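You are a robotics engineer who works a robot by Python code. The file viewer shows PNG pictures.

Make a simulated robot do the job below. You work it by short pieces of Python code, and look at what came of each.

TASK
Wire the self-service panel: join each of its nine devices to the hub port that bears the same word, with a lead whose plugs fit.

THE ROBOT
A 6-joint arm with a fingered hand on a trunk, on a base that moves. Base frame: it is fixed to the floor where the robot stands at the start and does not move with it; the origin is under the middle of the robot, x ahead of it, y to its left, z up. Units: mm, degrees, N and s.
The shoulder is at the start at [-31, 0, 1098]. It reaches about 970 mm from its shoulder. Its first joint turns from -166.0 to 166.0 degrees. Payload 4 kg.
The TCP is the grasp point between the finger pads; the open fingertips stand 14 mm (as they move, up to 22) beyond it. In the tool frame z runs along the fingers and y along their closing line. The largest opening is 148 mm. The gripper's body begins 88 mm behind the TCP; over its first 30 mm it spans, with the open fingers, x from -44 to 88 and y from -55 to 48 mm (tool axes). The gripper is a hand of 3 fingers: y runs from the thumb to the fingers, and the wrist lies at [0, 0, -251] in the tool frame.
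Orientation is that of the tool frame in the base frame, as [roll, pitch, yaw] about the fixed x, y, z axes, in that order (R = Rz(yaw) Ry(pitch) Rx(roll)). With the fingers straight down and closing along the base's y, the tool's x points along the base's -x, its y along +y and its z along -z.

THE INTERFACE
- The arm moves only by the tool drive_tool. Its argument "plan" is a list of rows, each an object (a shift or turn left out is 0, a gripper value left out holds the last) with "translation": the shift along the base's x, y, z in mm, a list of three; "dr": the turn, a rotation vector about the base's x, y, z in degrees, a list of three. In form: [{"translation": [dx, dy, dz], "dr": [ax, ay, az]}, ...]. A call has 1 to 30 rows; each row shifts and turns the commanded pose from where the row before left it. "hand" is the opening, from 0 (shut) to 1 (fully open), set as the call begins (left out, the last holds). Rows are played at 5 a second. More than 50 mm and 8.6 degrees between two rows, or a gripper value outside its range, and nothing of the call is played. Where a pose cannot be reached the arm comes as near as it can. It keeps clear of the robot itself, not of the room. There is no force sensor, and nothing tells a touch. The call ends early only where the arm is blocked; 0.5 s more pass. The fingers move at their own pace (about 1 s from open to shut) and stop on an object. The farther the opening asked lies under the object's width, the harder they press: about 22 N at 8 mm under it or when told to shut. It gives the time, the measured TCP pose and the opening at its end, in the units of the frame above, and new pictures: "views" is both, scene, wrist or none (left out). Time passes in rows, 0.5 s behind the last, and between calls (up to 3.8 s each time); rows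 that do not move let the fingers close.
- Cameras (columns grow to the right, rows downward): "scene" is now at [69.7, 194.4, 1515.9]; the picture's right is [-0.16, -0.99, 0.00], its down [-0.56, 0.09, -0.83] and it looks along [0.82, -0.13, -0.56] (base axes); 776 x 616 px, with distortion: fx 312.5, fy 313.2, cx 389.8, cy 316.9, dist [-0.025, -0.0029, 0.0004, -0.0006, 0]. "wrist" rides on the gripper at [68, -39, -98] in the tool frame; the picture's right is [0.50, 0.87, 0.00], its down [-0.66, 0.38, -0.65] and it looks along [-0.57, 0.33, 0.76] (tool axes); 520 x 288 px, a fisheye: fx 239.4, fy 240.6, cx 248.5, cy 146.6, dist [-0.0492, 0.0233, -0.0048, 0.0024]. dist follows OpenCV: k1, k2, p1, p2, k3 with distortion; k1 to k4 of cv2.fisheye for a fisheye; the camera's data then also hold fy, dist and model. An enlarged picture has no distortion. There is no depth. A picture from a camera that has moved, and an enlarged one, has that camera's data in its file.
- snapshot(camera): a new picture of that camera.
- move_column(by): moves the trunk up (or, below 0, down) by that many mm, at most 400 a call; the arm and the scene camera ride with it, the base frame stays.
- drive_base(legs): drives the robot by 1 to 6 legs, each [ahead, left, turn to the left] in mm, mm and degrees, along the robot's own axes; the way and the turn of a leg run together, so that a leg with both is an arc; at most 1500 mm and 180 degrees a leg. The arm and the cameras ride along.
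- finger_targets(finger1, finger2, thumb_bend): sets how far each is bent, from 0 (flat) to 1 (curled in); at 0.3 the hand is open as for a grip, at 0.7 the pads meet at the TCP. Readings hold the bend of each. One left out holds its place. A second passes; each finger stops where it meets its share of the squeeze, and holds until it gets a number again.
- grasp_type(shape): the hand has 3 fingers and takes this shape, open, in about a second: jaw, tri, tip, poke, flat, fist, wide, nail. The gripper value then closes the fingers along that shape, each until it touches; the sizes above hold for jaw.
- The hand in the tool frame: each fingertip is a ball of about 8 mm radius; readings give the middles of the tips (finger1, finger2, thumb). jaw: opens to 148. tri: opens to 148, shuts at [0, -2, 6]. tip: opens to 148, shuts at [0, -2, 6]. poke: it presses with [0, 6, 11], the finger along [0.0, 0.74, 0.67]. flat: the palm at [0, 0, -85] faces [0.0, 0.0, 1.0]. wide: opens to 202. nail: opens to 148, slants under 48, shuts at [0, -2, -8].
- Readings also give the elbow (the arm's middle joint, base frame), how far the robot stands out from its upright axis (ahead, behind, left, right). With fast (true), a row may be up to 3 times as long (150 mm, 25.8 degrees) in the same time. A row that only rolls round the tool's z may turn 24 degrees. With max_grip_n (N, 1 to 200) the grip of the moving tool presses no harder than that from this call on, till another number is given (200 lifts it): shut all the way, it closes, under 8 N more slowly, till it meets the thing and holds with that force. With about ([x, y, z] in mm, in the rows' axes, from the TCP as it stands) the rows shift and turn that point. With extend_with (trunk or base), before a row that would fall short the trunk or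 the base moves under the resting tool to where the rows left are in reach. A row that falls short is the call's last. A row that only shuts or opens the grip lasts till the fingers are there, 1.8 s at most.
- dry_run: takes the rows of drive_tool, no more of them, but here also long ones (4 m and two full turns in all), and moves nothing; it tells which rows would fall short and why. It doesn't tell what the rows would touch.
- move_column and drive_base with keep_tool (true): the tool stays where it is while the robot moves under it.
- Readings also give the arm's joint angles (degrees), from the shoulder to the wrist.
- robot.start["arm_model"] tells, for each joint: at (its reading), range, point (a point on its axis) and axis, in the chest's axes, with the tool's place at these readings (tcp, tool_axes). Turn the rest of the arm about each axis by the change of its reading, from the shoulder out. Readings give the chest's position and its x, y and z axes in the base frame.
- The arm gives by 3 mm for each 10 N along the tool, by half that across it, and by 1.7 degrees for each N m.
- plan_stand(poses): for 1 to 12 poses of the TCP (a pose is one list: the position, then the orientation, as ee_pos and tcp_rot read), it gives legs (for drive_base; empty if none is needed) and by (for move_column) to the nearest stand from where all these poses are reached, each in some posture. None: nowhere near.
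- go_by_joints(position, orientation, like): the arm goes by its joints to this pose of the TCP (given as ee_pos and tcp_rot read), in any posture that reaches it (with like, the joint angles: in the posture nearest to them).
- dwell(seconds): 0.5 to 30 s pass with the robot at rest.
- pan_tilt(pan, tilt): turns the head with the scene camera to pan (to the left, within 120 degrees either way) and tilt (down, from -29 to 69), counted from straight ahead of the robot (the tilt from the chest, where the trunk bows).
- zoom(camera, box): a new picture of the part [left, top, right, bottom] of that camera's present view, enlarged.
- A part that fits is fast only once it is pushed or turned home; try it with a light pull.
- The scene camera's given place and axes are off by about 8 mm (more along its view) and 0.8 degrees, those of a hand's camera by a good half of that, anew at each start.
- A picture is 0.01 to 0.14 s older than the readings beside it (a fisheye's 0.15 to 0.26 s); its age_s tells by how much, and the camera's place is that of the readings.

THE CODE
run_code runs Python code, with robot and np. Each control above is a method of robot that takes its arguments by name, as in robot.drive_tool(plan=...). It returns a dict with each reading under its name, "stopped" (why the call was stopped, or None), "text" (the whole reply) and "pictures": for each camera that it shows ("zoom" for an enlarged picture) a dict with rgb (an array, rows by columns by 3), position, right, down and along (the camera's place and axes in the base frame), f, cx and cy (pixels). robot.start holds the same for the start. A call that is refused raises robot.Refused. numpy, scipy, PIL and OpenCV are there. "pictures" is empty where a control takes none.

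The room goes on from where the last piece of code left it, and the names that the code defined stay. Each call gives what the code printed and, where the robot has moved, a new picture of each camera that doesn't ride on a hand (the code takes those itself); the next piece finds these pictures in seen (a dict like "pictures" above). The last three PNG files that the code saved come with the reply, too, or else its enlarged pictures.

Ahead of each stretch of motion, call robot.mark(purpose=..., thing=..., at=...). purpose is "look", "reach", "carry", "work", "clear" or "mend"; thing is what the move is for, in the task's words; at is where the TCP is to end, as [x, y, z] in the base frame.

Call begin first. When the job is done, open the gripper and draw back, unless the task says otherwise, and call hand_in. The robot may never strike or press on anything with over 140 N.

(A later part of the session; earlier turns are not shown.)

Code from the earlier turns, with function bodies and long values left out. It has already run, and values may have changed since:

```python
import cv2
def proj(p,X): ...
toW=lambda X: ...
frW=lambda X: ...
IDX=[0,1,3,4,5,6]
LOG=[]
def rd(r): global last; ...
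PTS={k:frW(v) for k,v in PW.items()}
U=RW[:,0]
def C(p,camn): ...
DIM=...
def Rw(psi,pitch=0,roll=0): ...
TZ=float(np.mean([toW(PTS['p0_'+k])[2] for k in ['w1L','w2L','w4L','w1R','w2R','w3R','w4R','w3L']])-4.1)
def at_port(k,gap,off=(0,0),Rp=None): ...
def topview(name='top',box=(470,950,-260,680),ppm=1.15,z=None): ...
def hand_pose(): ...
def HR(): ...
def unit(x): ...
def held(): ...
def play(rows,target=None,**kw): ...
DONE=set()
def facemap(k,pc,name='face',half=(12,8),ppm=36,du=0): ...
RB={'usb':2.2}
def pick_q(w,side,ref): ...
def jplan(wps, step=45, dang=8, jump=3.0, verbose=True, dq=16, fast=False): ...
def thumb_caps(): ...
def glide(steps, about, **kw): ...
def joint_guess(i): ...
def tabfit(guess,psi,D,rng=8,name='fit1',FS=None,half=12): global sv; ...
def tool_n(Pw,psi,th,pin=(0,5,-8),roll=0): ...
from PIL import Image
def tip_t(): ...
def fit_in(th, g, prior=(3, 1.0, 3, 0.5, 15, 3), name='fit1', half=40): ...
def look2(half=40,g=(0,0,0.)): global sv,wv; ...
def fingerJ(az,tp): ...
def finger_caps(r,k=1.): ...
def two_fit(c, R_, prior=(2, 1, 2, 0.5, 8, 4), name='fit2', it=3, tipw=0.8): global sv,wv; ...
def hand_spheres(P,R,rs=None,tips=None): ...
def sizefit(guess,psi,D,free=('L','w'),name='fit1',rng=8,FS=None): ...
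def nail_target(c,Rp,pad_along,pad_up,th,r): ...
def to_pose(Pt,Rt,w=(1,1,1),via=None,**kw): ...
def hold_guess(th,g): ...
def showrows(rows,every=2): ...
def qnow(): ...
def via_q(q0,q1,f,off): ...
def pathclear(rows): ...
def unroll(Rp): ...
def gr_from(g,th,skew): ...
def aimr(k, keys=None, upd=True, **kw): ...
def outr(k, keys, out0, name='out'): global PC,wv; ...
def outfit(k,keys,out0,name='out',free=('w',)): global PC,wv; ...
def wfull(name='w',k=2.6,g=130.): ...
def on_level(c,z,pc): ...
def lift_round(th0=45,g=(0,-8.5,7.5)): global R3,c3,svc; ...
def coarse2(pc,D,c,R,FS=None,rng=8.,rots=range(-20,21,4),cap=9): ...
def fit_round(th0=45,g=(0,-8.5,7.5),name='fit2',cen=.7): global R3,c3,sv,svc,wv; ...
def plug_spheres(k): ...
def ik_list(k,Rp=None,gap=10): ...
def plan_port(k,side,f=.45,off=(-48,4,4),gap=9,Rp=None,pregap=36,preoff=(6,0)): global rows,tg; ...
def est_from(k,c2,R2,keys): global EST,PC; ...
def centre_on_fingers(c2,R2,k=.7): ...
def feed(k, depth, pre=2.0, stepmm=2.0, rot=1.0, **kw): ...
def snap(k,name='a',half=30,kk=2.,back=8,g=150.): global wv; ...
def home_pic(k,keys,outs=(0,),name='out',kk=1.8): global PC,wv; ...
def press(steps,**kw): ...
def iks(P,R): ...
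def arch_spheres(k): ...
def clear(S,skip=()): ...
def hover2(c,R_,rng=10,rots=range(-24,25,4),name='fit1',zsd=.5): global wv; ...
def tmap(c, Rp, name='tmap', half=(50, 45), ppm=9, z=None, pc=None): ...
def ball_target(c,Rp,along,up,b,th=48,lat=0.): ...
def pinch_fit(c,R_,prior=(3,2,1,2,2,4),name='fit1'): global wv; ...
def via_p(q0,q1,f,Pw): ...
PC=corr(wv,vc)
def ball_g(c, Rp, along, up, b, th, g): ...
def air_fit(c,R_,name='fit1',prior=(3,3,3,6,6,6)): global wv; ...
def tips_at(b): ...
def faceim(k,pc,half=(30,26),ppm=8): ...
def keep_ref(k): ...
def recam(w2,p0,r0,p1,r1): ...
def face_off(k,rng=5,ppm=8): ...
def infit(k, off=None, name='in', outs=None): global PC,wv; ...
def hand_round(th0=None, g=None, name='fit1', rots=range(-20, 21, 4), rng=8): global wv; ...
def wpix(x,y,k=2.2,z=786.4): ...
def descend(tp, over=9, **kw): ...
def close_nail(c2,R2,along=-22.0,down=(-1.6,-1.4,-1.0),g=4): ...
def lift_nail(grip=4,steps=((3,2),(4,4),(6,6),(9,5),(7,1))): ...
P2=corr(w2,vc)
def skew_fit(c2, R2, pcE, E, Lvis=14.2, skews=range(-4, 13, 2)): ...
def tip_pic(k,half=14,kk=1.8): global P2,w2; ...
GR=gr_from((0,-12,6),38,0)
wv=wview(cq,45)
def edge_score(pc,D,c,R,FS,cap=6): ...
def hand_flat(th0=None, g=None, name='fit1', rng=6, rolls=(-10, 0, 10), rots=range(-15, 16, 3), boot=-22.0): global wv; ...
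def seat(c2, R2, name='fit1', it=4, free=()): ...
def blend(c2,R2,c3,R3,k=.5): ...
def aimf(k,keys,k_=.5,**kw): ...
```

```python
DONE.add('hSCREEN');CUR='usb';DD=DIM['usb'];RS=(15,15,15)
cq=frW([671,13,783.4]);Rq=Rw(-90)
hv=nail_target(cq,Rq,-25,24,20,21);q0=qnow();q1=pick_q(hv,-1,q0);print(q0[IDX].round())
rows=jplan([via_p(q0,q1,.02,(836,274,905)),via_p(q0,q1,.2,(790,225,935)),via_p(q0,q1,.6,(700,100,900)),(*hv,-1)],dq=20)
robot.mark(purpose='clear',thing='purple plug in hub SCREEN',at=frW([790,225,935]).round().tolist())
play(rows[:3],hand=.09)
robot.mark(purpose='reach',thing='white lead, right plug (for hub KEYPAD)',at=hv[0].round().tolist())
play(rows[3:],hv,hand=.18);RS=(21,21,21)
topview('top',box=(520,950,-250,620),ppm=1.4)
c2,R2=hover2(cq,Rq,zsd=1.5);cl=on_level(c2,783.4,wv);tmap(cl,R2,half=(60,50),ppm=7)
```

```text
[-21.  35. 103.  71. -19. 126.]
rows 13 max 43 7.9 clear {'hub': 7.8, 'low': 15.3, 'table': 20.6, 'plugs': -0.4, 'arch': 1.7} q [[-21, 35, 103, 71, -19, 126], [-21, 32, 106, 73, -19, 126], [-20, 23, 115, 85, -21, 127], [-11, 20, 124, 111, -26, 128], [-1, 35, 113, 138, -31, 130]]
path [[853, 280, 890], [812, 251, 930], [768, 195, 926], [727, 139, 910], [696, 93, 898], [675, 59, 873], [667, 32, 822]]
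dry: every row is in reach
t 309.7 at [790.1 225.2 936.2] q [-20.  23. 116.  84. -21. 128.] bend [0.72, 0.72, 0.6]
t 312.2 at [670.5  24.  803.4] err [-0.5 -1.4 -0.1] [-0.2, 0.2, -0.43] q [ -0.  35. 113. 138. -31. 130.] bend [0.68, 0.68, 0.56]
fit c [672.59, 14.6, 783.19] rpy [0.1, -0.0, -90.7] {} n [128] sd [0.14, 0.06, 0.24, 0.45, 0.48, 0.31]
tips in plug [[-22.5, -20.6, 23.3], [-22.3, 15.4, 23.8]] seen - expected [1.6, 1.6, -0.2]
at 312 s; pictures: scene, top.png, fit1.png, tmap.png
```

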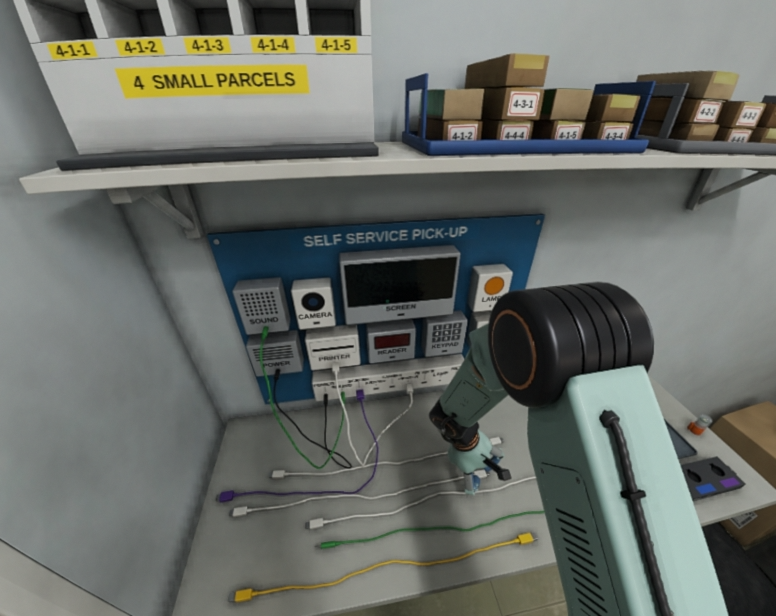

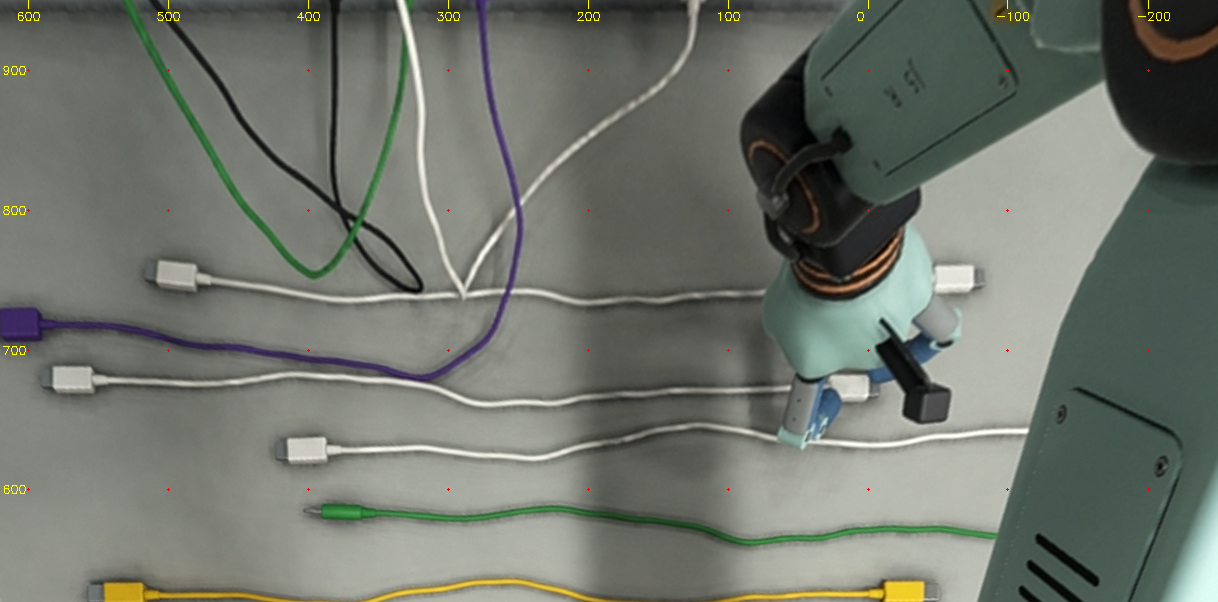

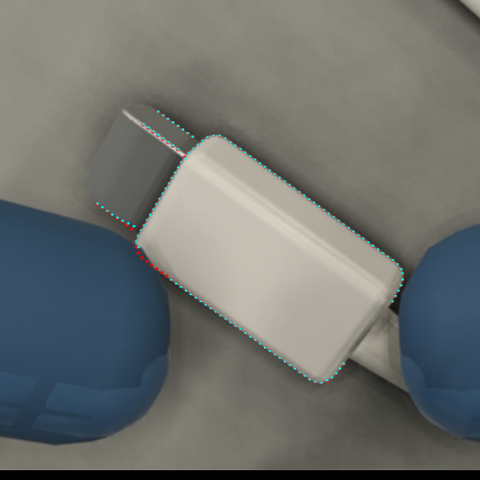

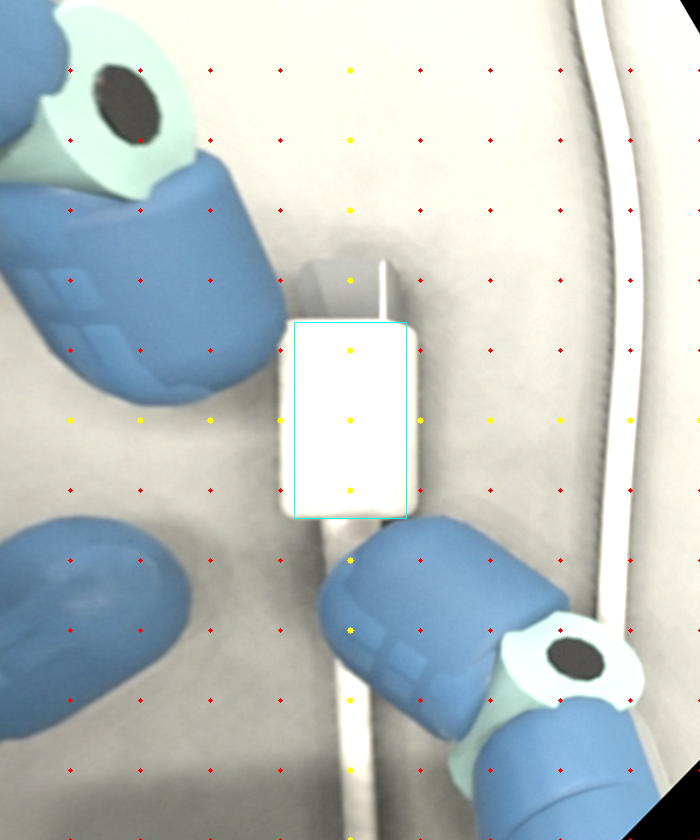

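```python
def pick_nail(cl,R2,thing,lat=0.,along=-25.,th=21,r=21.3,purpose='reach'):
    tp=nail_target(cl+R2[:,1]*lat,R2,along,TZ+8.6-cl[2],th,r);robot.mark(purpose=purpose,thing=thing,at=tp[0].round().tolist())
    descend(tp,over=9,hand=round((r-8)/74,3));c2,R2=hover2(cl,R2,rng=4,rots=range(-6,7,3),zsd=1.5,name=None)
    P,R=hand_pose();m=((tip_t()[:2]@R.T+P-c2)@R2).mean(0);assert abs(m[0]-along)<3 and abs(m[1]-lat)<3.5,m
    close_nail(c2,R2,along,down=(-2.1,-1.7,-1.2));return pinch_fit(c2,R2,name='fit0')
c2,R2=pick_nail(cl,R2,'white lead, right plug (for hub KEYPAD)',lat=2.5)
assert abs(tip_t()[0,0]-tip_t()[1,0])<24
robot.mark(purpose='carry',thing='white lead, right plug to hub KEYPAD',at=(PTS['hKEYPAD']-U*40).round().tolist())
lift_nail();c2,R2=hand_flat(34,(0,-13,7),name=None);c3,R3=seat(c2,R2)
```

```text
t 313.0 at [675.0, 27.6, 784.4] left [0.1, -0.8, -0.5] None
fit c [671.83, 15.82, 781.83] rpy [0.1, -0.0, -90.1] {} n [99] sd [0.14, 0.06, 0.23, 0.47, 0.47, 0.34]
tips in plug [[-24.4, -14.6, 7.8], [-24.2, 20.8, 6.3]] seen - expected [-0.6, 1.2, -1.6]
t 314.7 None [0.72, 0.73, 0.62]
[[13.3, 6.5, -7.9], [-10.5, 4.8, -7.9], [0.4, -10.0, -10.0]] [672.6  27.9 783.9]
fit c [672.8, 14.82, 781.93] rpy [0.4, -0.5, -90.2] {} n [73] sd [0.51, 0.31, 0.91, 1.36, 1.45, 0.81]
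tips in plug [[-21.9, -13.5, 7.1], [-20.3, 10.3, 7.8]] th_eff 20.7 skew -0.1
316.1 [[10.6, 5.4, -8.7], [-7.5, 3.0, -9.4], [-0.3, -10.4, -8.6]] [672.   30.4 811. ]
fit c [667.67, 12.98, 808.48] rpy [-0.2, -0.1, -100.3] {} n [96] sd [0.28, 0.4, 0.57, 0.96, 1.02, 0.74]
score 5.36 in tool [4.15, -12.45, 12.49] th_eff 39.2 skew 9.7 roll -0.4 tips in plug [[-25.7, -11.0, 5.1], [-27.4, 7.1, 7.3], [-15.4, 1.8, 15.1]]
fit c [664.99, 15.93, 812.9] rpy [-8.6, -3.1, -103.0] {} n [94] sd [0.07, 0.12, 0.15, 0.91, 1.06, 0.78]
seated: in tool [6.85, -13.05, 7.18] th_eff 36.1 skew 12.3 roll -9.2 tips in plug [[-22.9, -9.0, 0.5], [-25.3, 8.4, 5.4], [-12.7, 2.6, 11.8]] score 5.12
at 319 s; pictures: scene, fit0.png, fit1.png
```

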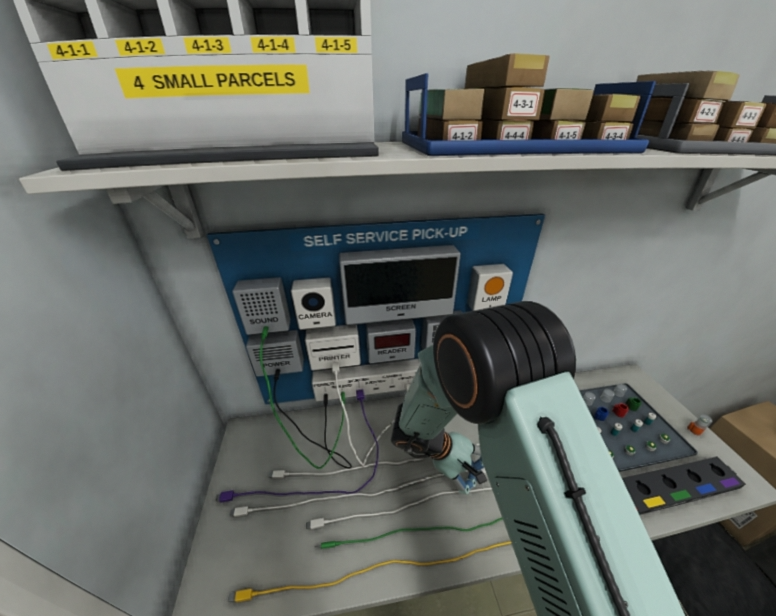

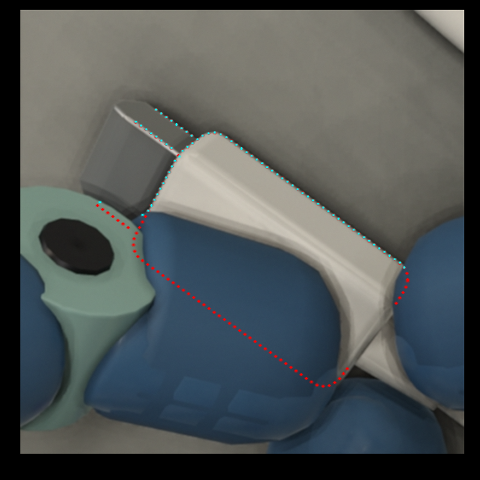

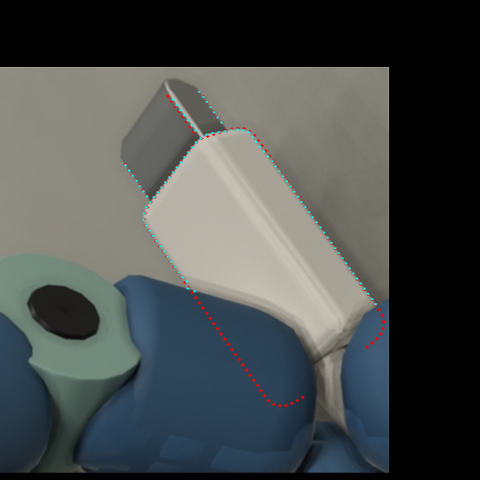

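```python
c2,R2=hand_flat(name='fit1',rolls=(-8,0,8));RS=(9,9,10)
for gap in (50,12,-8): print(gap,ik_list('hKEYPAD',gap=gap),clear(hand_spheres(*at_port('hKEYPAD',gap))))
tg=at_port('hKEYPAD',14);pre=at_port('hKEYPAD',52,off=(-8,14));q0=qnow();q1=pick_q(pre,-1,q0);print(q0[IDX].round(),q1[IDX].round())
rows=jplan([via_p(q0,q1,.25,(672,62,862)),via_p(q0,q1,.65,(710,150,918)),q1,(*tg,-1)]);showrows(rows);print(pathclear(rows))
```

```text
fit c [666.65, 14.16, 810.03] rpy [-4.9, -2.5, -102.1] {} n [96] sd [0.32, 0.46, 0.64, 0.89, 1.02, 0.73]
score 5.32 in tool [5.17, -12.58, 10.51] th_eff 36.7 skew 11.4 roll -5.5 tips in plug [[-24.3, -10.9, 3.6], [-26.4, 6.9, 7.4], [-14.0, 1.4, 14.2]]
50 [[-11, 28, 116, 164, 11, 18], [-11, 28, 116, -16, -11, -162]] {'hub': 62.2, 'low': 63.6, 'up': 131.2, 'wall': 109.8, 'shelf': 309.1, 'table': 101.3, 'lwall': 388.2, 'tray': 378.1, 'plugs': 38.2, 'arch': 26.9}
12 [[-10, 31, 108, 149, 7, 33], [-10, 31, 108, -31, -7, -147]] {'hub': 24.2, 'low': 27.8, 'up': 107.8, 'wall': 71.8, 'shelf': 302.0, 'table': 101.3, 'lwall': 388.2, 'tray': 378.1, 'plugs': 15.7, 'arch': 12.7}
-8 [[-9, 33, 104, 133, 5, 48], [-9, 33, 104, -47, -5, -132]] {'hub': 4.2, 'low': 11.9, 'up': 98.7, 'wall': 51.8, 'shelf': 299.9, 'table': 101.3, 'lwall': 388.2, 'tray': 378.1, 'plugs': 10.3, 'arch': 14.7}
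[-10.  40. 110. 121. -48. 153.] [ -10.   26.  117.  -22.  -10. -156.]
rows 58 max 29 7.9 clear {'hub': 26.3, 'low': 29.6, 'table': 24.2, 'plugs': 16.4, 'arch': 12.7} q [[-10, 40, 110, 121, -48, 153], [-13, 27, 130, 85, -39, 76], [-10, 16, 137, 28, -23, -48], [-10, 26, 117, -22, -10, -156], [-10, 31, 109, -30, -7, -149]]
path [[672, 30, 811], [668, 32, 818], [664, 34, 826], [661, 37, 833], [660, 41, 840], [660, 46, 846], [663, 52, 853], [669, 59, 859], [677, 67, 866], [685, 74, 874], [692, 82, 882], [698, 89, 890], [703, 97, 897], [707, 105, 904], [709, 112, 909], [711, 120, 914], [712, 129, 917], [712, 138, 919], [711, 147, 919], [709, 157, 917], [711, 166, 915], [714, 175, 914], [719, 183, 913], [726, 191, 913], [733, 198, 912], [743, 205, 911], [754, 212, 910], [768, 219, 909], [788, 227, 906], [835, 237, 890]]
dry: every row is in reach
[([663, -7, 814], [-7, -3, -99]), ([668, -6, 824], [-14, -4, -84]), ([674, -2, 832], [-22, -4, -70]), ([680, 6, 838], [-29, -2, -56]), ([687, 16, 843], [-36, 1, -42]), ([695, 28, 847], [-42, 5, -28]), ([702, 43, 850], [-47, 10, -15]), ([710, 60, 853], [-52, 15, -2]), ([717, 76, 857], [-57, 21, 11]), ([721, 90, 861], [-61, 27, 23]), ([723, 103, 865], [-64, 33, 36]), ([722, 114, 869], [-67, 41, 48]), ([719, 123, 872], [-69, 49, 60]), ([716, 130, 875], [-69, 57, 74]), ([712, 134, 877], [-65, 65, 90]), ([708, 137, 879], [-55, 72, 113]), ([705, 139, 880], [-29, 77, 152]), ([703, 141, 881], [7, 76, -160]), ([702, 143, 881], [27, 70, -128]), ([704, 146, 881], [35, 62, -107]), ([711, 149, 882], [37, 53, -92]), ([721, 153, 885], [37, 45, -79]), ([733, 158, 888], [35, 36, -68]), ([747, 166, 892], [31, 28, -56]), ([762, 176, 896], [27, 20, -45]), ([778, 187, 900], [21, 13, -34]), ([795, 200, 903], [14, 7, -22]), ([814, 214, 905], [7, 3, -10]), ([854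, 233, 897], [-1, 0, 2]), ([874, 236, 889], [0, 0, 0])]
{'hub': 26.2, 'low': 29.6, 'up': 108.9, 'wall': 73.8, 'shelf': 297.0, 'table': 24.9, 'lwall': 388.2, 'tray': 216.4, 'plugs': 16.4, 'arch': 12.7}
at 324 s; pictures: scene, fit1.png
```

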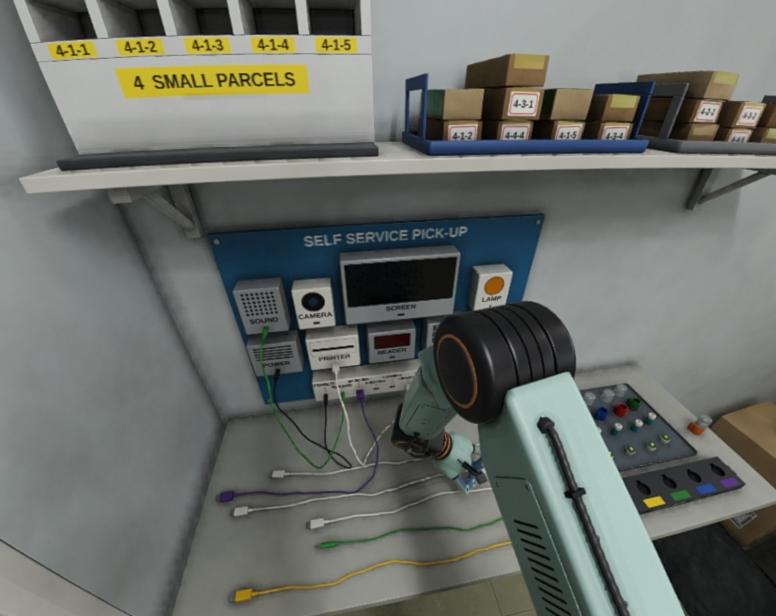

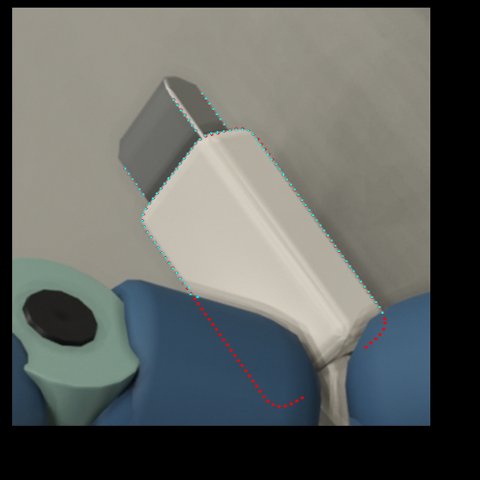

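```python
p=robot.start['pictures']['scene'];im=np.ascontiguousarray(p['rgb'].copy());sc=C(p,'scene')
for u in (150,300,450):
    for v in range(-700,500,100):
        q=proj(sc,frW([u,v,0]))[0]
        if np.abs(q).max()<2000: cv2.circle(im,(int(q[0]),int(q[1])),2,(255,0,0),-1);cv2.putText(im,str(v),(int(q[0])-12,int(q[1])-4),0,.3,(255,255,0))
Image.fromarray(im).resize((1164,924),Image.BICUBIC).save('a.png')
print({k:v for k,v in last.items() if k not in('pictures','text','fingertips')})
print([ (r['time_s'],np.round(toW(np.array(r['chest position']))).tolist()) for i,r in enumerate(LOG) if 'chest position' in r and (i==0 or np.linalg.norm(np.array(r['chest position'])-LOG[i-1].get('chest position',0))>15)])
```

```text
{'stopped': None, 'time_s': 316.1, 'ee_pos': [668.7, -73.6, 811.0], 'tcp_rot': [-140.8, 0.2, 170.5], 'opening': 7.3, 'shape': 'nail', 'bend': [0.73, 0.74, 0.62], 'joint angles': [-10.0, 40.6, 0.0, 109.6, 121.2, -48.5, 152.5], 'elbow': [537.0, 69.1, 1315.1], "joints allow a turn about the tool's z of": [20.0, -320.0], 'trunk travel left (down, up)': [-250.0, 67.0], 'robot x, y, heading': [263.1, 59.8, -8.0], 'stands out': [488.0, 293.0, 348.0, 260.0], 'chest position': [198.3, 68.0, 1102.9], 'chest axes': [[0.9787, -0.1357, -0.154], [0.1373, 0.9905, 0.0001], [0.1525, -0.0213, 0.9881]], 'head pan, tilt': [-9.2, 34.2]}
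[(1.3, [-61.0, -10.0, 1103.0]), (3.7, [182.0, 208.0, 1102.0]), (63.0, [184.0, 98.0, 1102.0])]
at 324 s; pictures: a.png
```

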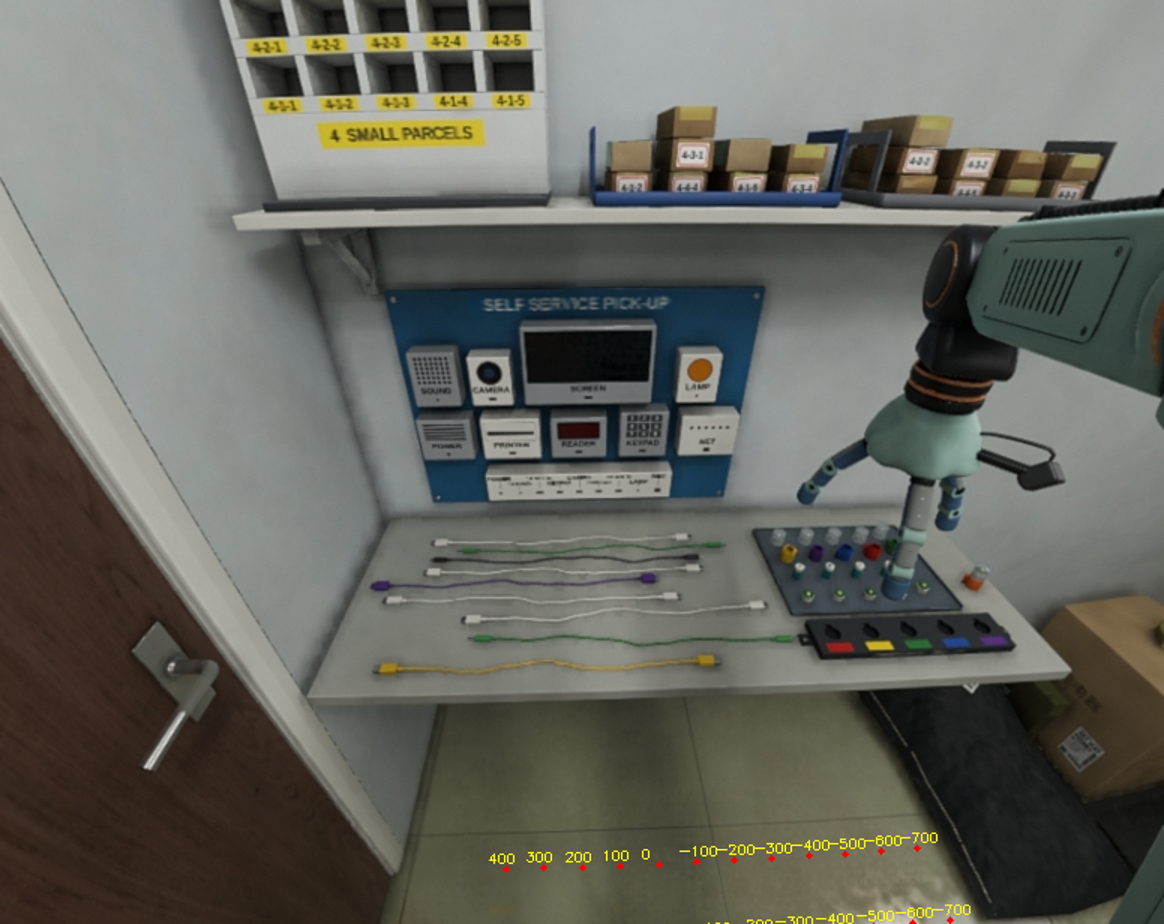

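```python
Rm=Rw(-60)@GR[1].T;mid=(frW([688,85,880]),Rm);print(iks(*mid))
rows=jplan([(*mid,-1)]);assert len(rows)<12
play(rows,mid,max_grip_n=5)
r=rd(robot.drive_base(legs=[[0,-160,0]],keep_tool=True));print(r['stopped'],r['time_s'],toW(r['ee_pos']),toW(r['chest position']),r['joint angles'],r['fingertips'])
c2,R2=hand_flat(name='fit1',rolls=(-8,0,8))
for gap in (50,12,-8): print(gap,ik_list('hKEYPAD',gap=gap))
```

```text
[[-13, 23, 131, -102, 33, -20], [-13, 23, 131, 78, -33, 160]]
rows 7 max 17 7.1 clear {'table': 24.2} q [[-10, 40, 110, 121, -48, 153], [-13, 23, 131, 78, -33, 160]]
path [[672, 30, 811], [685, 35, 832], [695, 51, 856], [691, 77, 876]]
dry: every row is in reach
t 327.8 at [688.5  85.6 879.7] err [ 0.5  0.6 -0.3] [0.04, 0.03, 0.19] q [-13.  23. 131.  78. -33. 161.] bend [0.73, 0.74, 0.62]
None 331.5 [688.6  85.4 880.3] [ 186.3  -60.8 1103. ] [-34.1, 29.5, 0.0, 118.5, 104.3, -43.3, 150.8] [[10.3, 4.3, -8.0], [-7.7, 3.1, -7.7], [0.5, -8.4, -9.6]]
fit c [698.9, 69.51, 878.83] rpy [5.1, -1.0, -55.2] {} n [97] sd [0.6, 0.08, 0.64, 1.15, 0.83, 0.85]
score 5.0 in tool [2.43, -14.33, 11.99] th_eff 36.2 skew 6.6 roll -0.5 tips in plug [[-25.8, -11.0, 5.0], [-26.7, 7.0, 5.7], [-17.6, -0.2, 13.9]]
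50 [[-32, 35, 101, -85, 18, -77], [-32, 35, 101, 95, -18, 103]]
12 [[-30, 38, 94, -72, 18, -91], [-30, 38, 94, 108, -18, 89]]
-8 [[-29, 40, 89, -65, 18, -99], [-29, 40, 89, 115, -18, 81]]
at 331 s; pictures: scene, fit1.png
```

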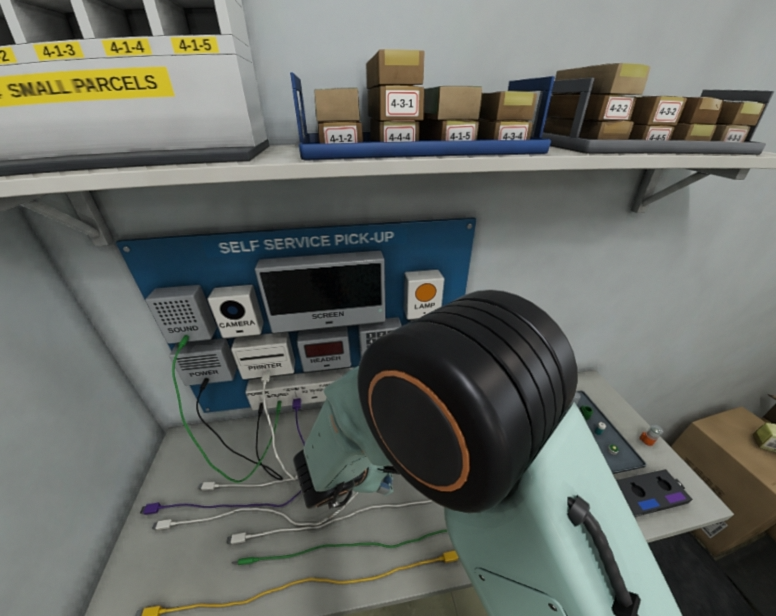

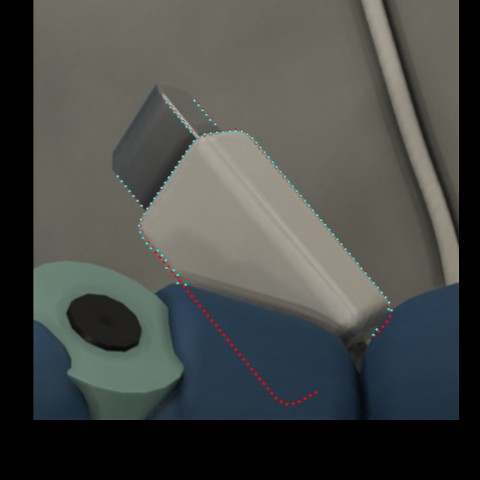

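```python
tg=at_port('hKEYPAD',13);pre=at_port('hKEYPAD',52,off=(-8,14));q0=qnow();q1=pick_q(pre,-1,q0)
rows=jplan([via_p(q0,q1,.5,(722,160,915)),q1,(*tg,-1)]);pc_=pathclear(rows);print(pc_);assert len(rows)<14 and min(v for k,v in pc_.items() if k!='arch')>8
robot.mark(purpose='carry',thing='white lead, right plug to hub KEYPAD',at=tg[0].round().tolist())
play(rows,tg);print(tip_t().tolist())
RB['usb']=.7;KEYS=['hKEYPAD','hCAMERA']
c2,R2=hand_flat(name='fit0');est_from('hKEYPAD',c2,R2,KEYS);c3,R3=seat(c2,R2);est_from('hKEYPAD',c3,R3,KEYS);snap('hKEYPAD',half=30,kk=1.6)
```

```text
rows 9 max 40 8.0 clear {'hub': 26.3, 'low': 29.5, 'plugs': 14.4, 'arch': 11.1} q [[-34, 29, 118, 104, -43, 151], [-35, 25, 116, 101, -31, 125], [-31, 33, 103, 98, -18, 100], [-30, 38, 94, 107, -18, 89]]
path [[689, 85, 880], [702, 116, 896], [721, 157, 914], [750, 201, 914], [815, 232, 900]]
dry: every row is in reach
{'hub': 26.3, 'low': 29.5, 'up': 105.9, 'wall': 73.7, 'shelf': 290.7, 'table': 93.6, 'lwall': 383.4, 'tray': 288.1, 'plugs': 14.4, 'arch': 11.1}
t 333.7 at [834.7 235.5 888.6] err [ 0.  -0.3 -1.5] [0.02, 0.27, 0.05] q [-30.  38.  94. 108. -18.  88.] bend [0.73, 0.74, 0.63]
[[10.3, 4.3, -8.0], [-7.7, 3.1, -7.7], [0.5, -8.4, -9.6]]
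fit c [853.8, 235.76, 887.11] rpy [3.0, 1.4, 2.2] {} n [99] sd [0.29, 0.35, 0.58, 1.0, 1.17, 0.77]
score 5.25 in tool [1.89, -14.73, 11.99] th_eff 37.4 skew 4.5 roll 2.5 tips in plug [[-26.5, -10.3, 4.8], [-26.8, 7.7, 4.5], [-18.2, 0.5, 13.3]]
ports [('hKEYPAD', 44), ('hCAMERA', 44)] corr [-0.2, 0.23, -1.16, -0.01, 0.26, -0.13] bias -0.12 rms 0.43
tip - port [-12.95, 0.85, -2.02] rpy [2.8, 1.5, 2.4]
fit c [853.2, 234.79, 888.58] rpy [2.9, 3.1, 3.1] {} n [95] sd [0.12, 0.12, 0.21, 1.01, 0.88, 0.63]
seated: in tool [2.77, -15.02, 10.37] th_eff 39.1 skew 3.6 roll 2.5 tips in plug [[-26.1, -9.1, 2.5], [-26.1, 9.0, 2.2], [-17.8, 1.6, 11.3]] score 5.14
ports [('hKEYPAD', 44), ('hCAMERA', 44)] corr [-0.19, 0.21, -1.17, -0.02, 0.25, -0.14] bias -0.1 rms 0.44
tip - port [-13.61, 0.24, -1.19] rpy [2.8, 3.2, 3.3]
at 334 s; pictures: scene, fit0.png, fit1.png, a.png
```

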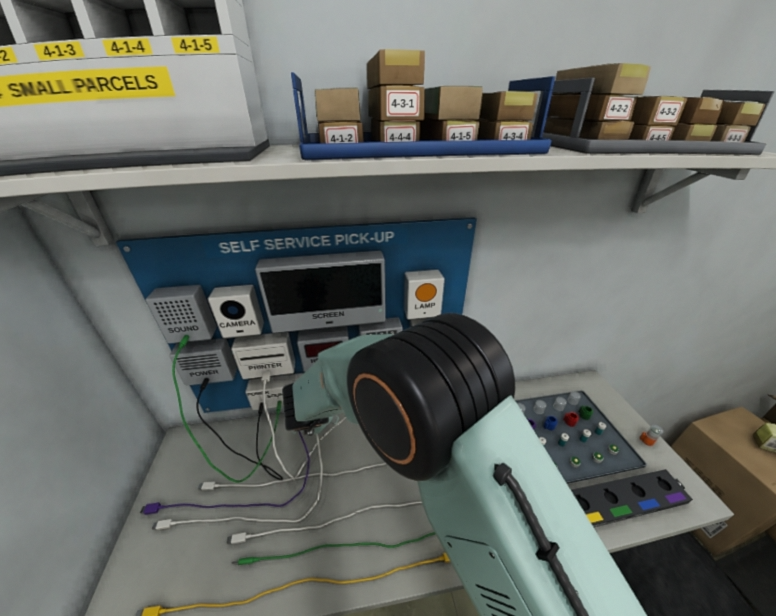

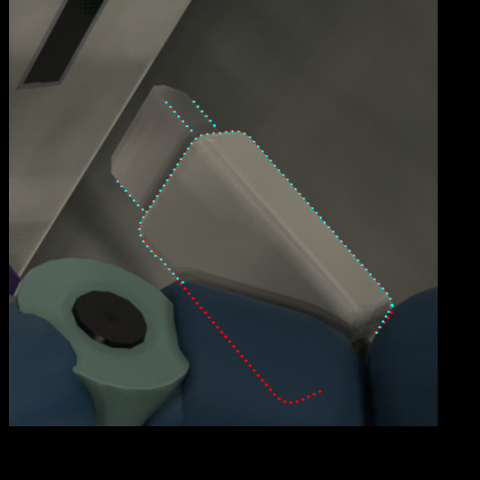

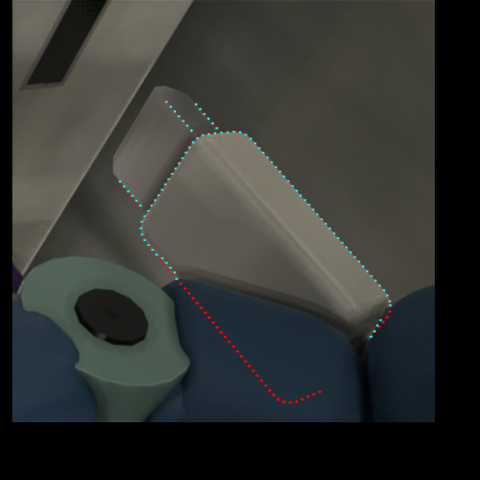

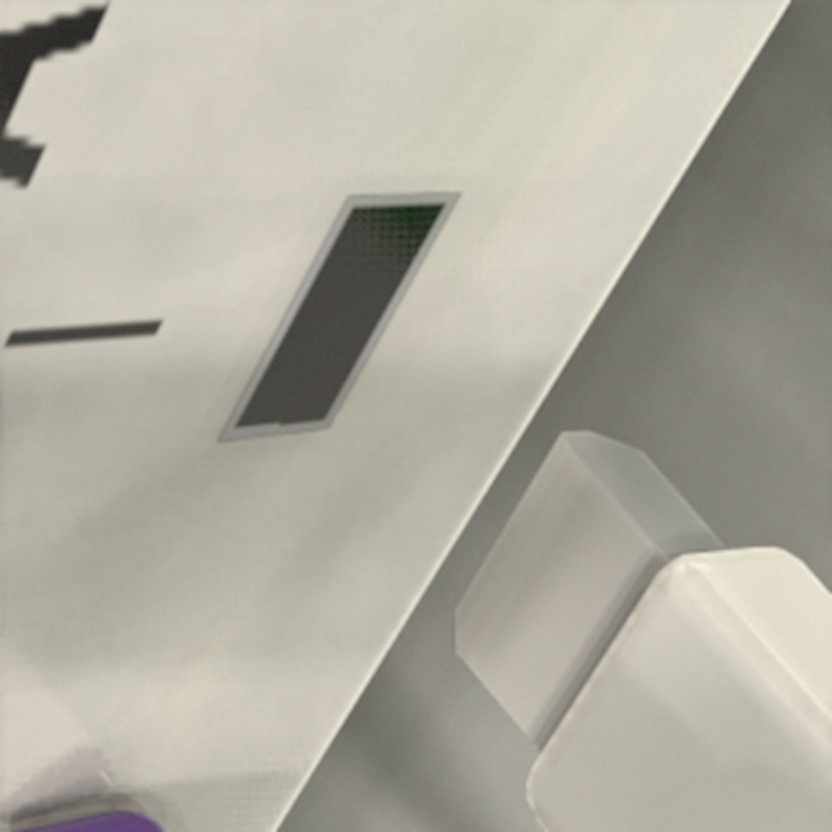

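```python
c4,R4=blend(c2,R2,c3,R3);est_from('hKEYPAD',c4,R4,KEYS);keep_ref('hKEYPAD')
robot.mark(purpose='work',thing='white plug into hub port KEYPAD',at=at_port('hKEYPAD',-7.8)[0].round().tolist())
feed('hKEYPAD',-2.5,pre=2.5)
c4,R4=aimf('hKEYPAD',KEYS,rolls=(0,),rng=3,rots=range(-6,7,3));facemap('hKEYPAD',PC);print(toW(unit(PTS['hKEYPAD']-PC['position'])).round(2).tolist())
```

```text
ports [('hKEYPAD', 44), ('hCAMERA', 44)] corr [-0.18, 0.19, -1.17, -0.02, 0.25, -0.14] bias -0.1 rms 0.45
tip - port [-13.28, 0.55, -1.61] rpy [2.8, 2.3, 2.9]
t 334.7 asked [10.7, 1.5, -0.1] [-2.7, -2.4, -2.8] got [11.0, 1.9, 0.5] None [[10.3, 4.3, -8.0], [-7.7, 3.1, -7.7], [0.5, -8.4, -9.6]]
fit c [864.27, 236.25, 889.51] rpy [-0.1, -0.8, -0.0] {} n [96] sd [0.29, 0.27, 0.51, 1.14, 1.15, 0.71]
score 5.21 in tool [2.4, -14.86, 10.88] th_eff 37.8 skew 4.0 roll 2.1 tips in plug [[-26.1, -9.6, 3.5], [-26.2, 8.4, 3.3], [-17.8, 1.1, 12.2]]
fit c [863.9, 235.79, 890.26] rpy [-0.7, 0.0, 0.3] {} n [95] sd [0.12, 0.1, 0.19, 1.08, 0.96, 0.65]
seated: in tool [2.87, -15.01, 10.05] th_eff 38.7 skew 3.6 roll 1.6 tips in plug [[-25.8, -9.0, 2.3], [-25.9, 9.0, 2.3], [-17.6, 1.6, 11.2]] score 5.16
ports [('hKEYPAD', 29), ('hCAMERA', 44)] corr [0.26, 0.28, -1.57, -0.1, 0.01, 0.09] bias -0.05 rms 0.41
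tip - port [-2.9, 0.18, 1.85] rpy [-0.3, -0.3, 0.1]
[0.48, 0.49, -0.73]
at 335 s; pictures: scene, fit1.png, face.png
```

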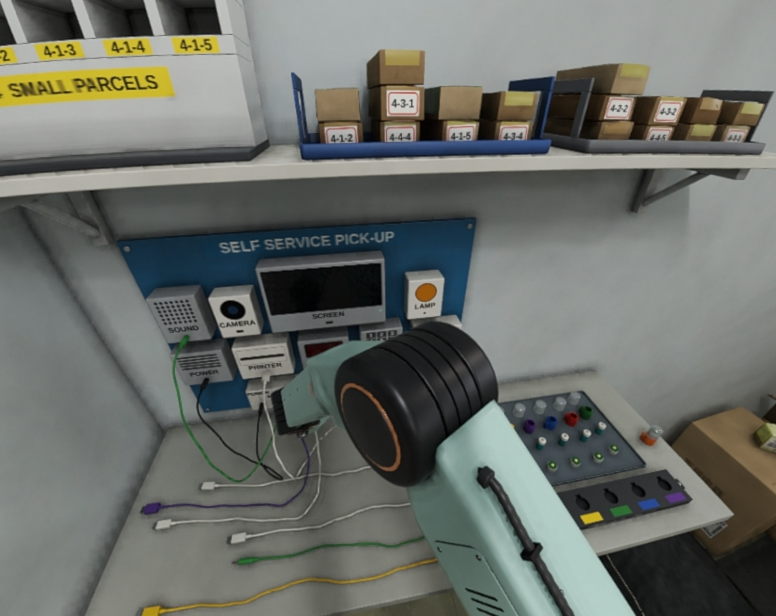

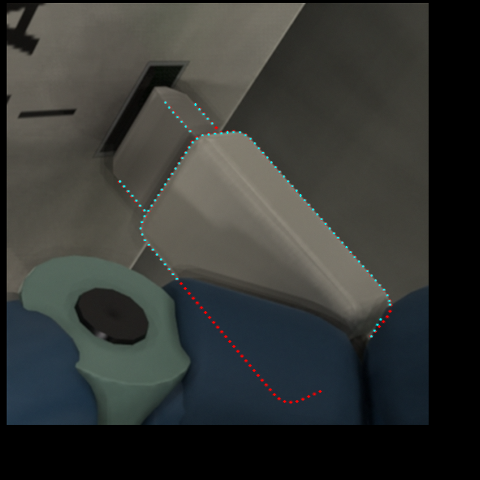

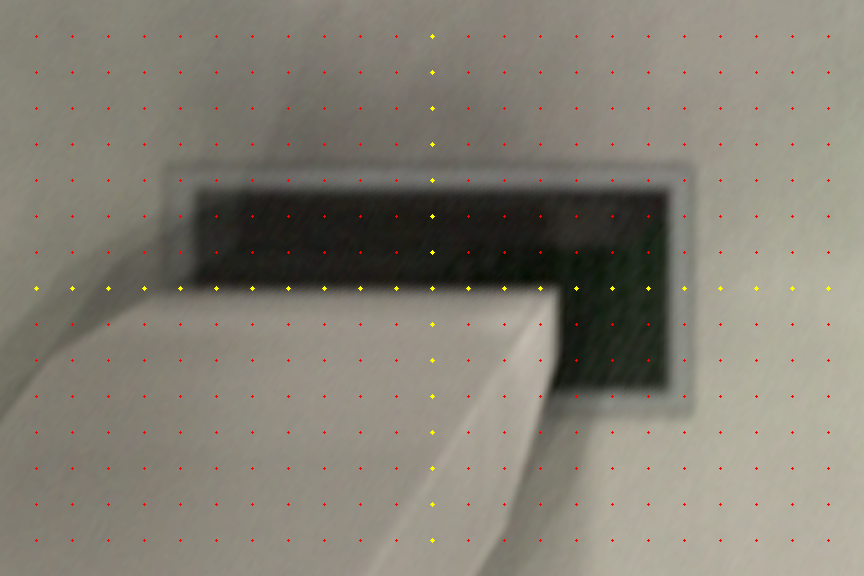

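```python
DIM['usb'].update(Lt=8.8,cut=2.9)
press([(0.4,-.2,-1.6),(1.6,0,0),(1.8,0,0),(1.4,0,0)]);tip_pic('hKEYPAD',half=24);facemap('hKEYPAD',P2)
```

```text
t 335.6 asked [5.2, -0.2, -1.6] got [4.0, 0.3, -1.4] None [[10.4, 4.8, -7.6], [-7.9, 3.1, -8.3], [0.5, -8.4, -9.6]]
face off [0.5, 1.25, 0.87] ray [0.46, 0.5, -0.74]
at 336 s; pictures: scene, a.png, face.png
```

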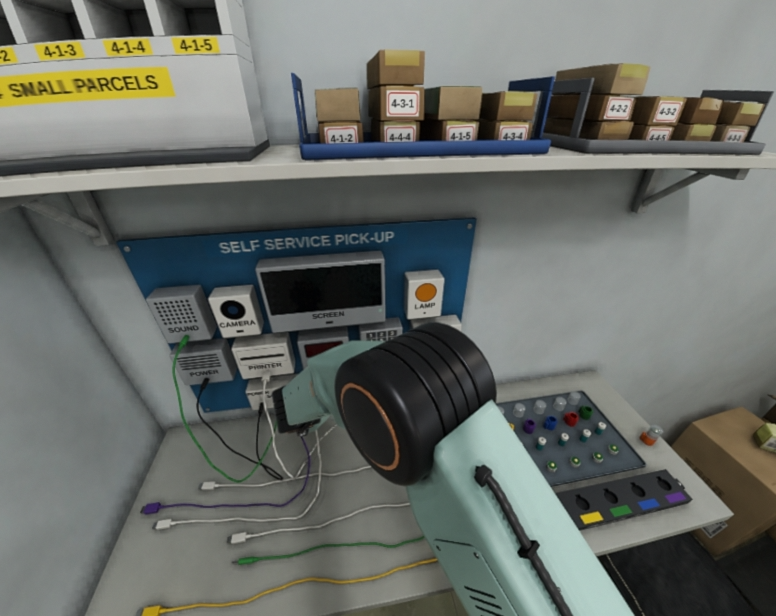

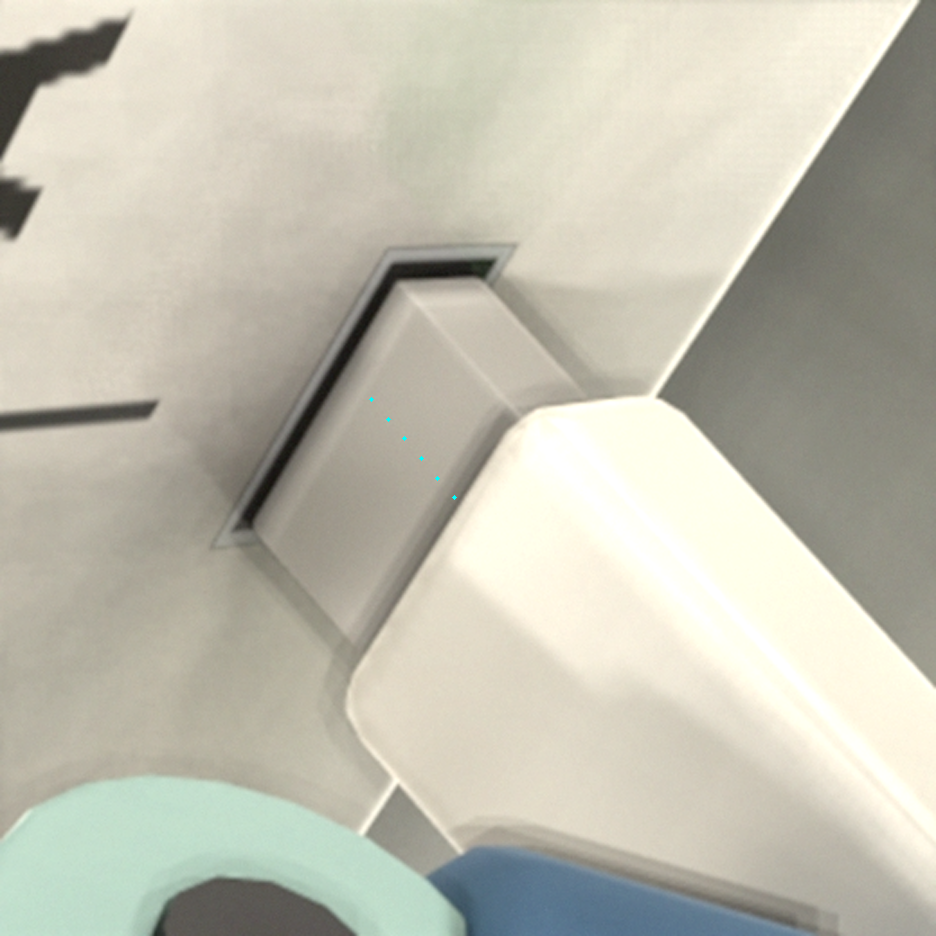

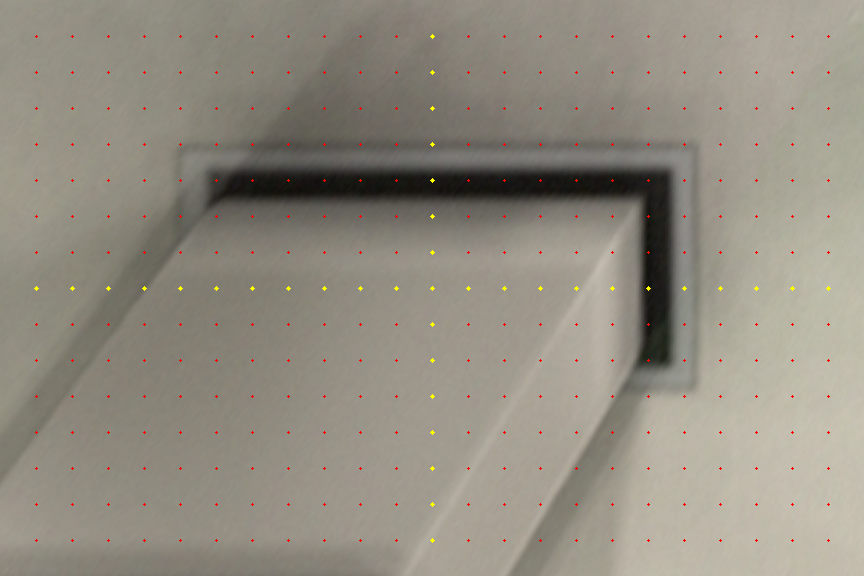

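```python
P,R=hand_pose();c,R_=held();ab=R.T@(c-R_[:,0]*25-P)
glide([((2.5,0,0),(0,-2,0),2),((3,0,0),(0,-2,0),2)],ab,max_grip_n=12);print(tip_t().tolist())
ci,Ri=infit('hKEYPAD');P,R=hand_pose();print(clear(hand_spheres(P,R,tips=tip_t())))
```

```text
t 336.8 got [2.3, 0.2, 1.3] asked [5.6, 0.0, 0.5] None [0.73, 0.74, 0.87]
[[10.4, 4.8, -7.6], [-6.9, 3.2, -8.0], [0.6, -5.2, -10.8]]
face off [2.62, 0.5, 0.98]
coarse [3.33, 4.5, 2.0, -2.0]
body front [-4.68, -0.39, 0.08] rpy [1.1, -2.7, 1.1] TCP [-35.7, 0.1, -1.4] tips [[-43.7, -10.7, 1.5], [-43.9, 6.7, 2.0], [-39.1, -0.2, 10.1]]
{'hub': 16.7, 'low': 23.4, 'up': 105.0, 'wall': 65.2, 'shelf': 315.3, 'table': 100.2, 'lwall': 378.9, 'tray': 395.5, 'plugs': 5.6, 'arch': 4.2}
at 337 s; pictures: scene, in.png
```

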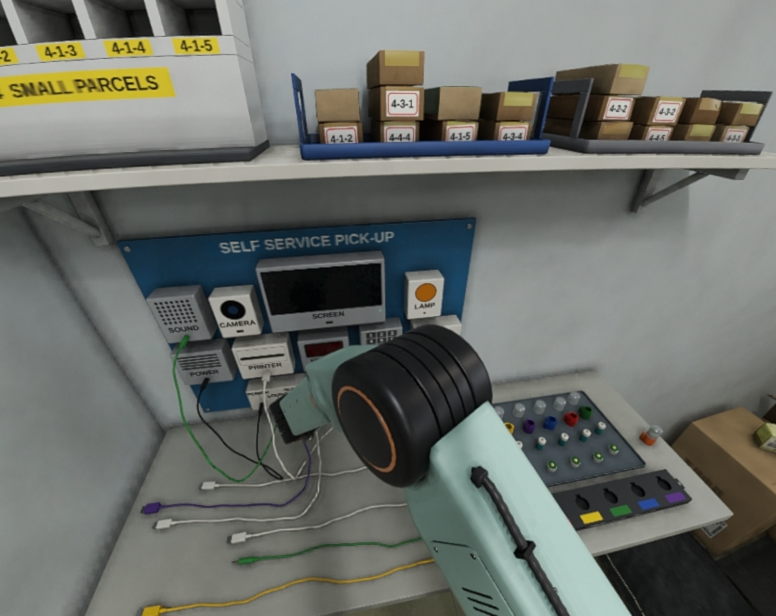

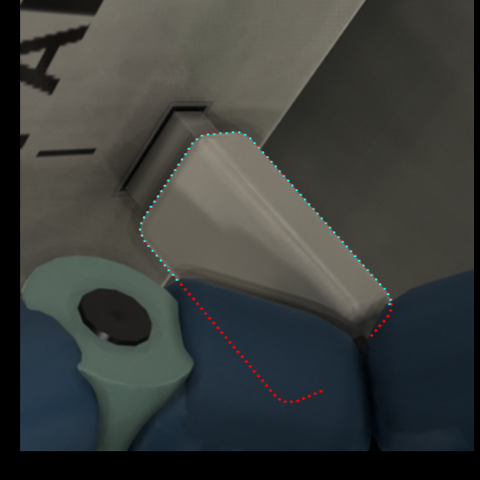

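```python
press([(2,.6,.9),(2.5,.3,.4),(2.5,0,0),(2,0,0)],max_grip_n=20)
ci,Ri=infit('hKEYPAD');snap('hKEYPAD',half=30,kk=1.4,back=12)
```

```text
t 337.9 asked [9.0, 0.9, 1.3] got [6.8, -0.1, 1.4] None [[9.1, 6.6, -7.9], [-7.1, 4.9, -7.7], [-0.4, -5.4, -10.4]]
face off [0.5, 1.88, 0.86]
coarse [3.87, 0.0, 0.0, 0.0]
body front [-0.2, -0.03, 0.23] rpy [0.9, -0.1, 0.6] TCP [-29.9, 1.1, 0.1] tips [[-39.5, -8.6, 2.0], [-39.2, 7.7, 2.2], [-32.9, 1.8, 11.4]]
at 338 s; pictures: scene, in.png, a.png
```

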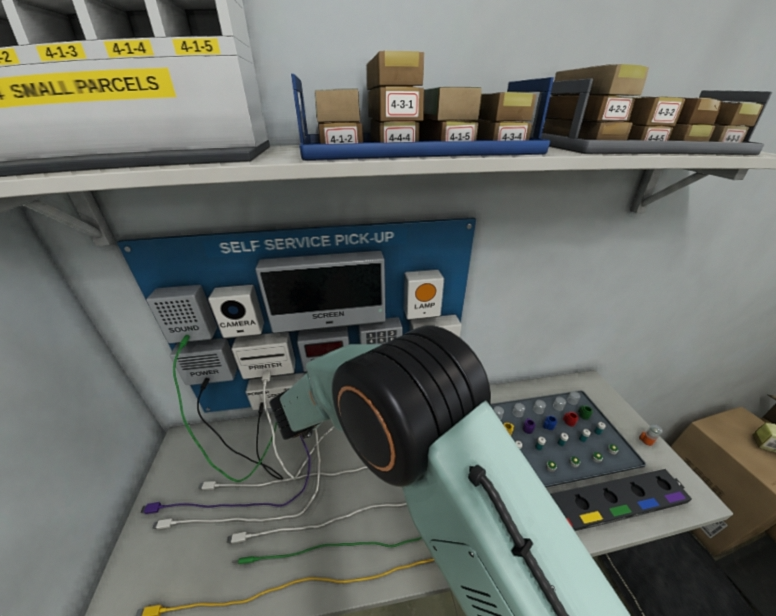

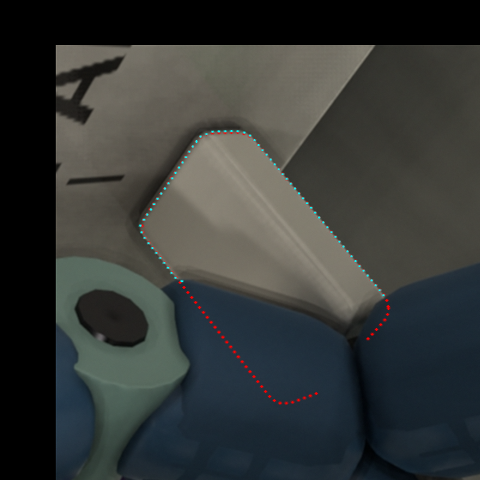

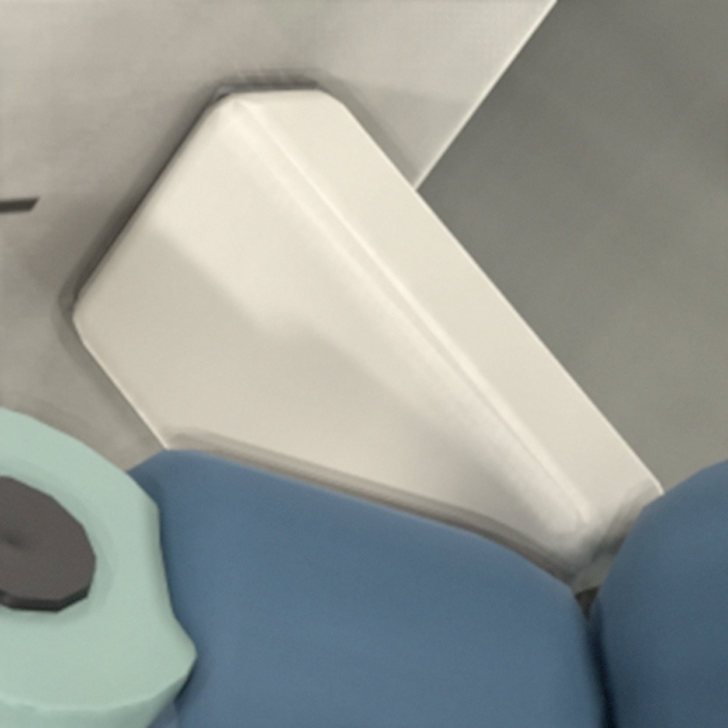

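```python
press([(1.5,0,0),(-3,0,0),(-4,0,0),(-3.5,0,0),(-2.5,0,0)],max_grip_n=14)
ci,Ri=infit('hKEYPAD',outs=np.arange(-1,5,.25))
```

```text
t 339.1 asked [-11.5, 0.0, 0.0] got [-2.6, -0.8, -0.1] None [[9.5, 3.8, -6.9], [-7.0, 3.7, -6.5], [0.0, -6.5, -8.5]]
face off [1.12, 0.25, 0.95]
coarse [3.9, 0.0, 1.0, 1.0]
body front [-0.18, -0.3, 0.62] rpy [1.9, -0.9, 0.6] TCP [-31.9, 0.4, 0.5] tips [[-38.7, -9.4, 3.5], [-39.4, 7.0, 2.5], [-32.8, 0.8, 11.2]]
at 339 s; pictures: scene, in.png
```

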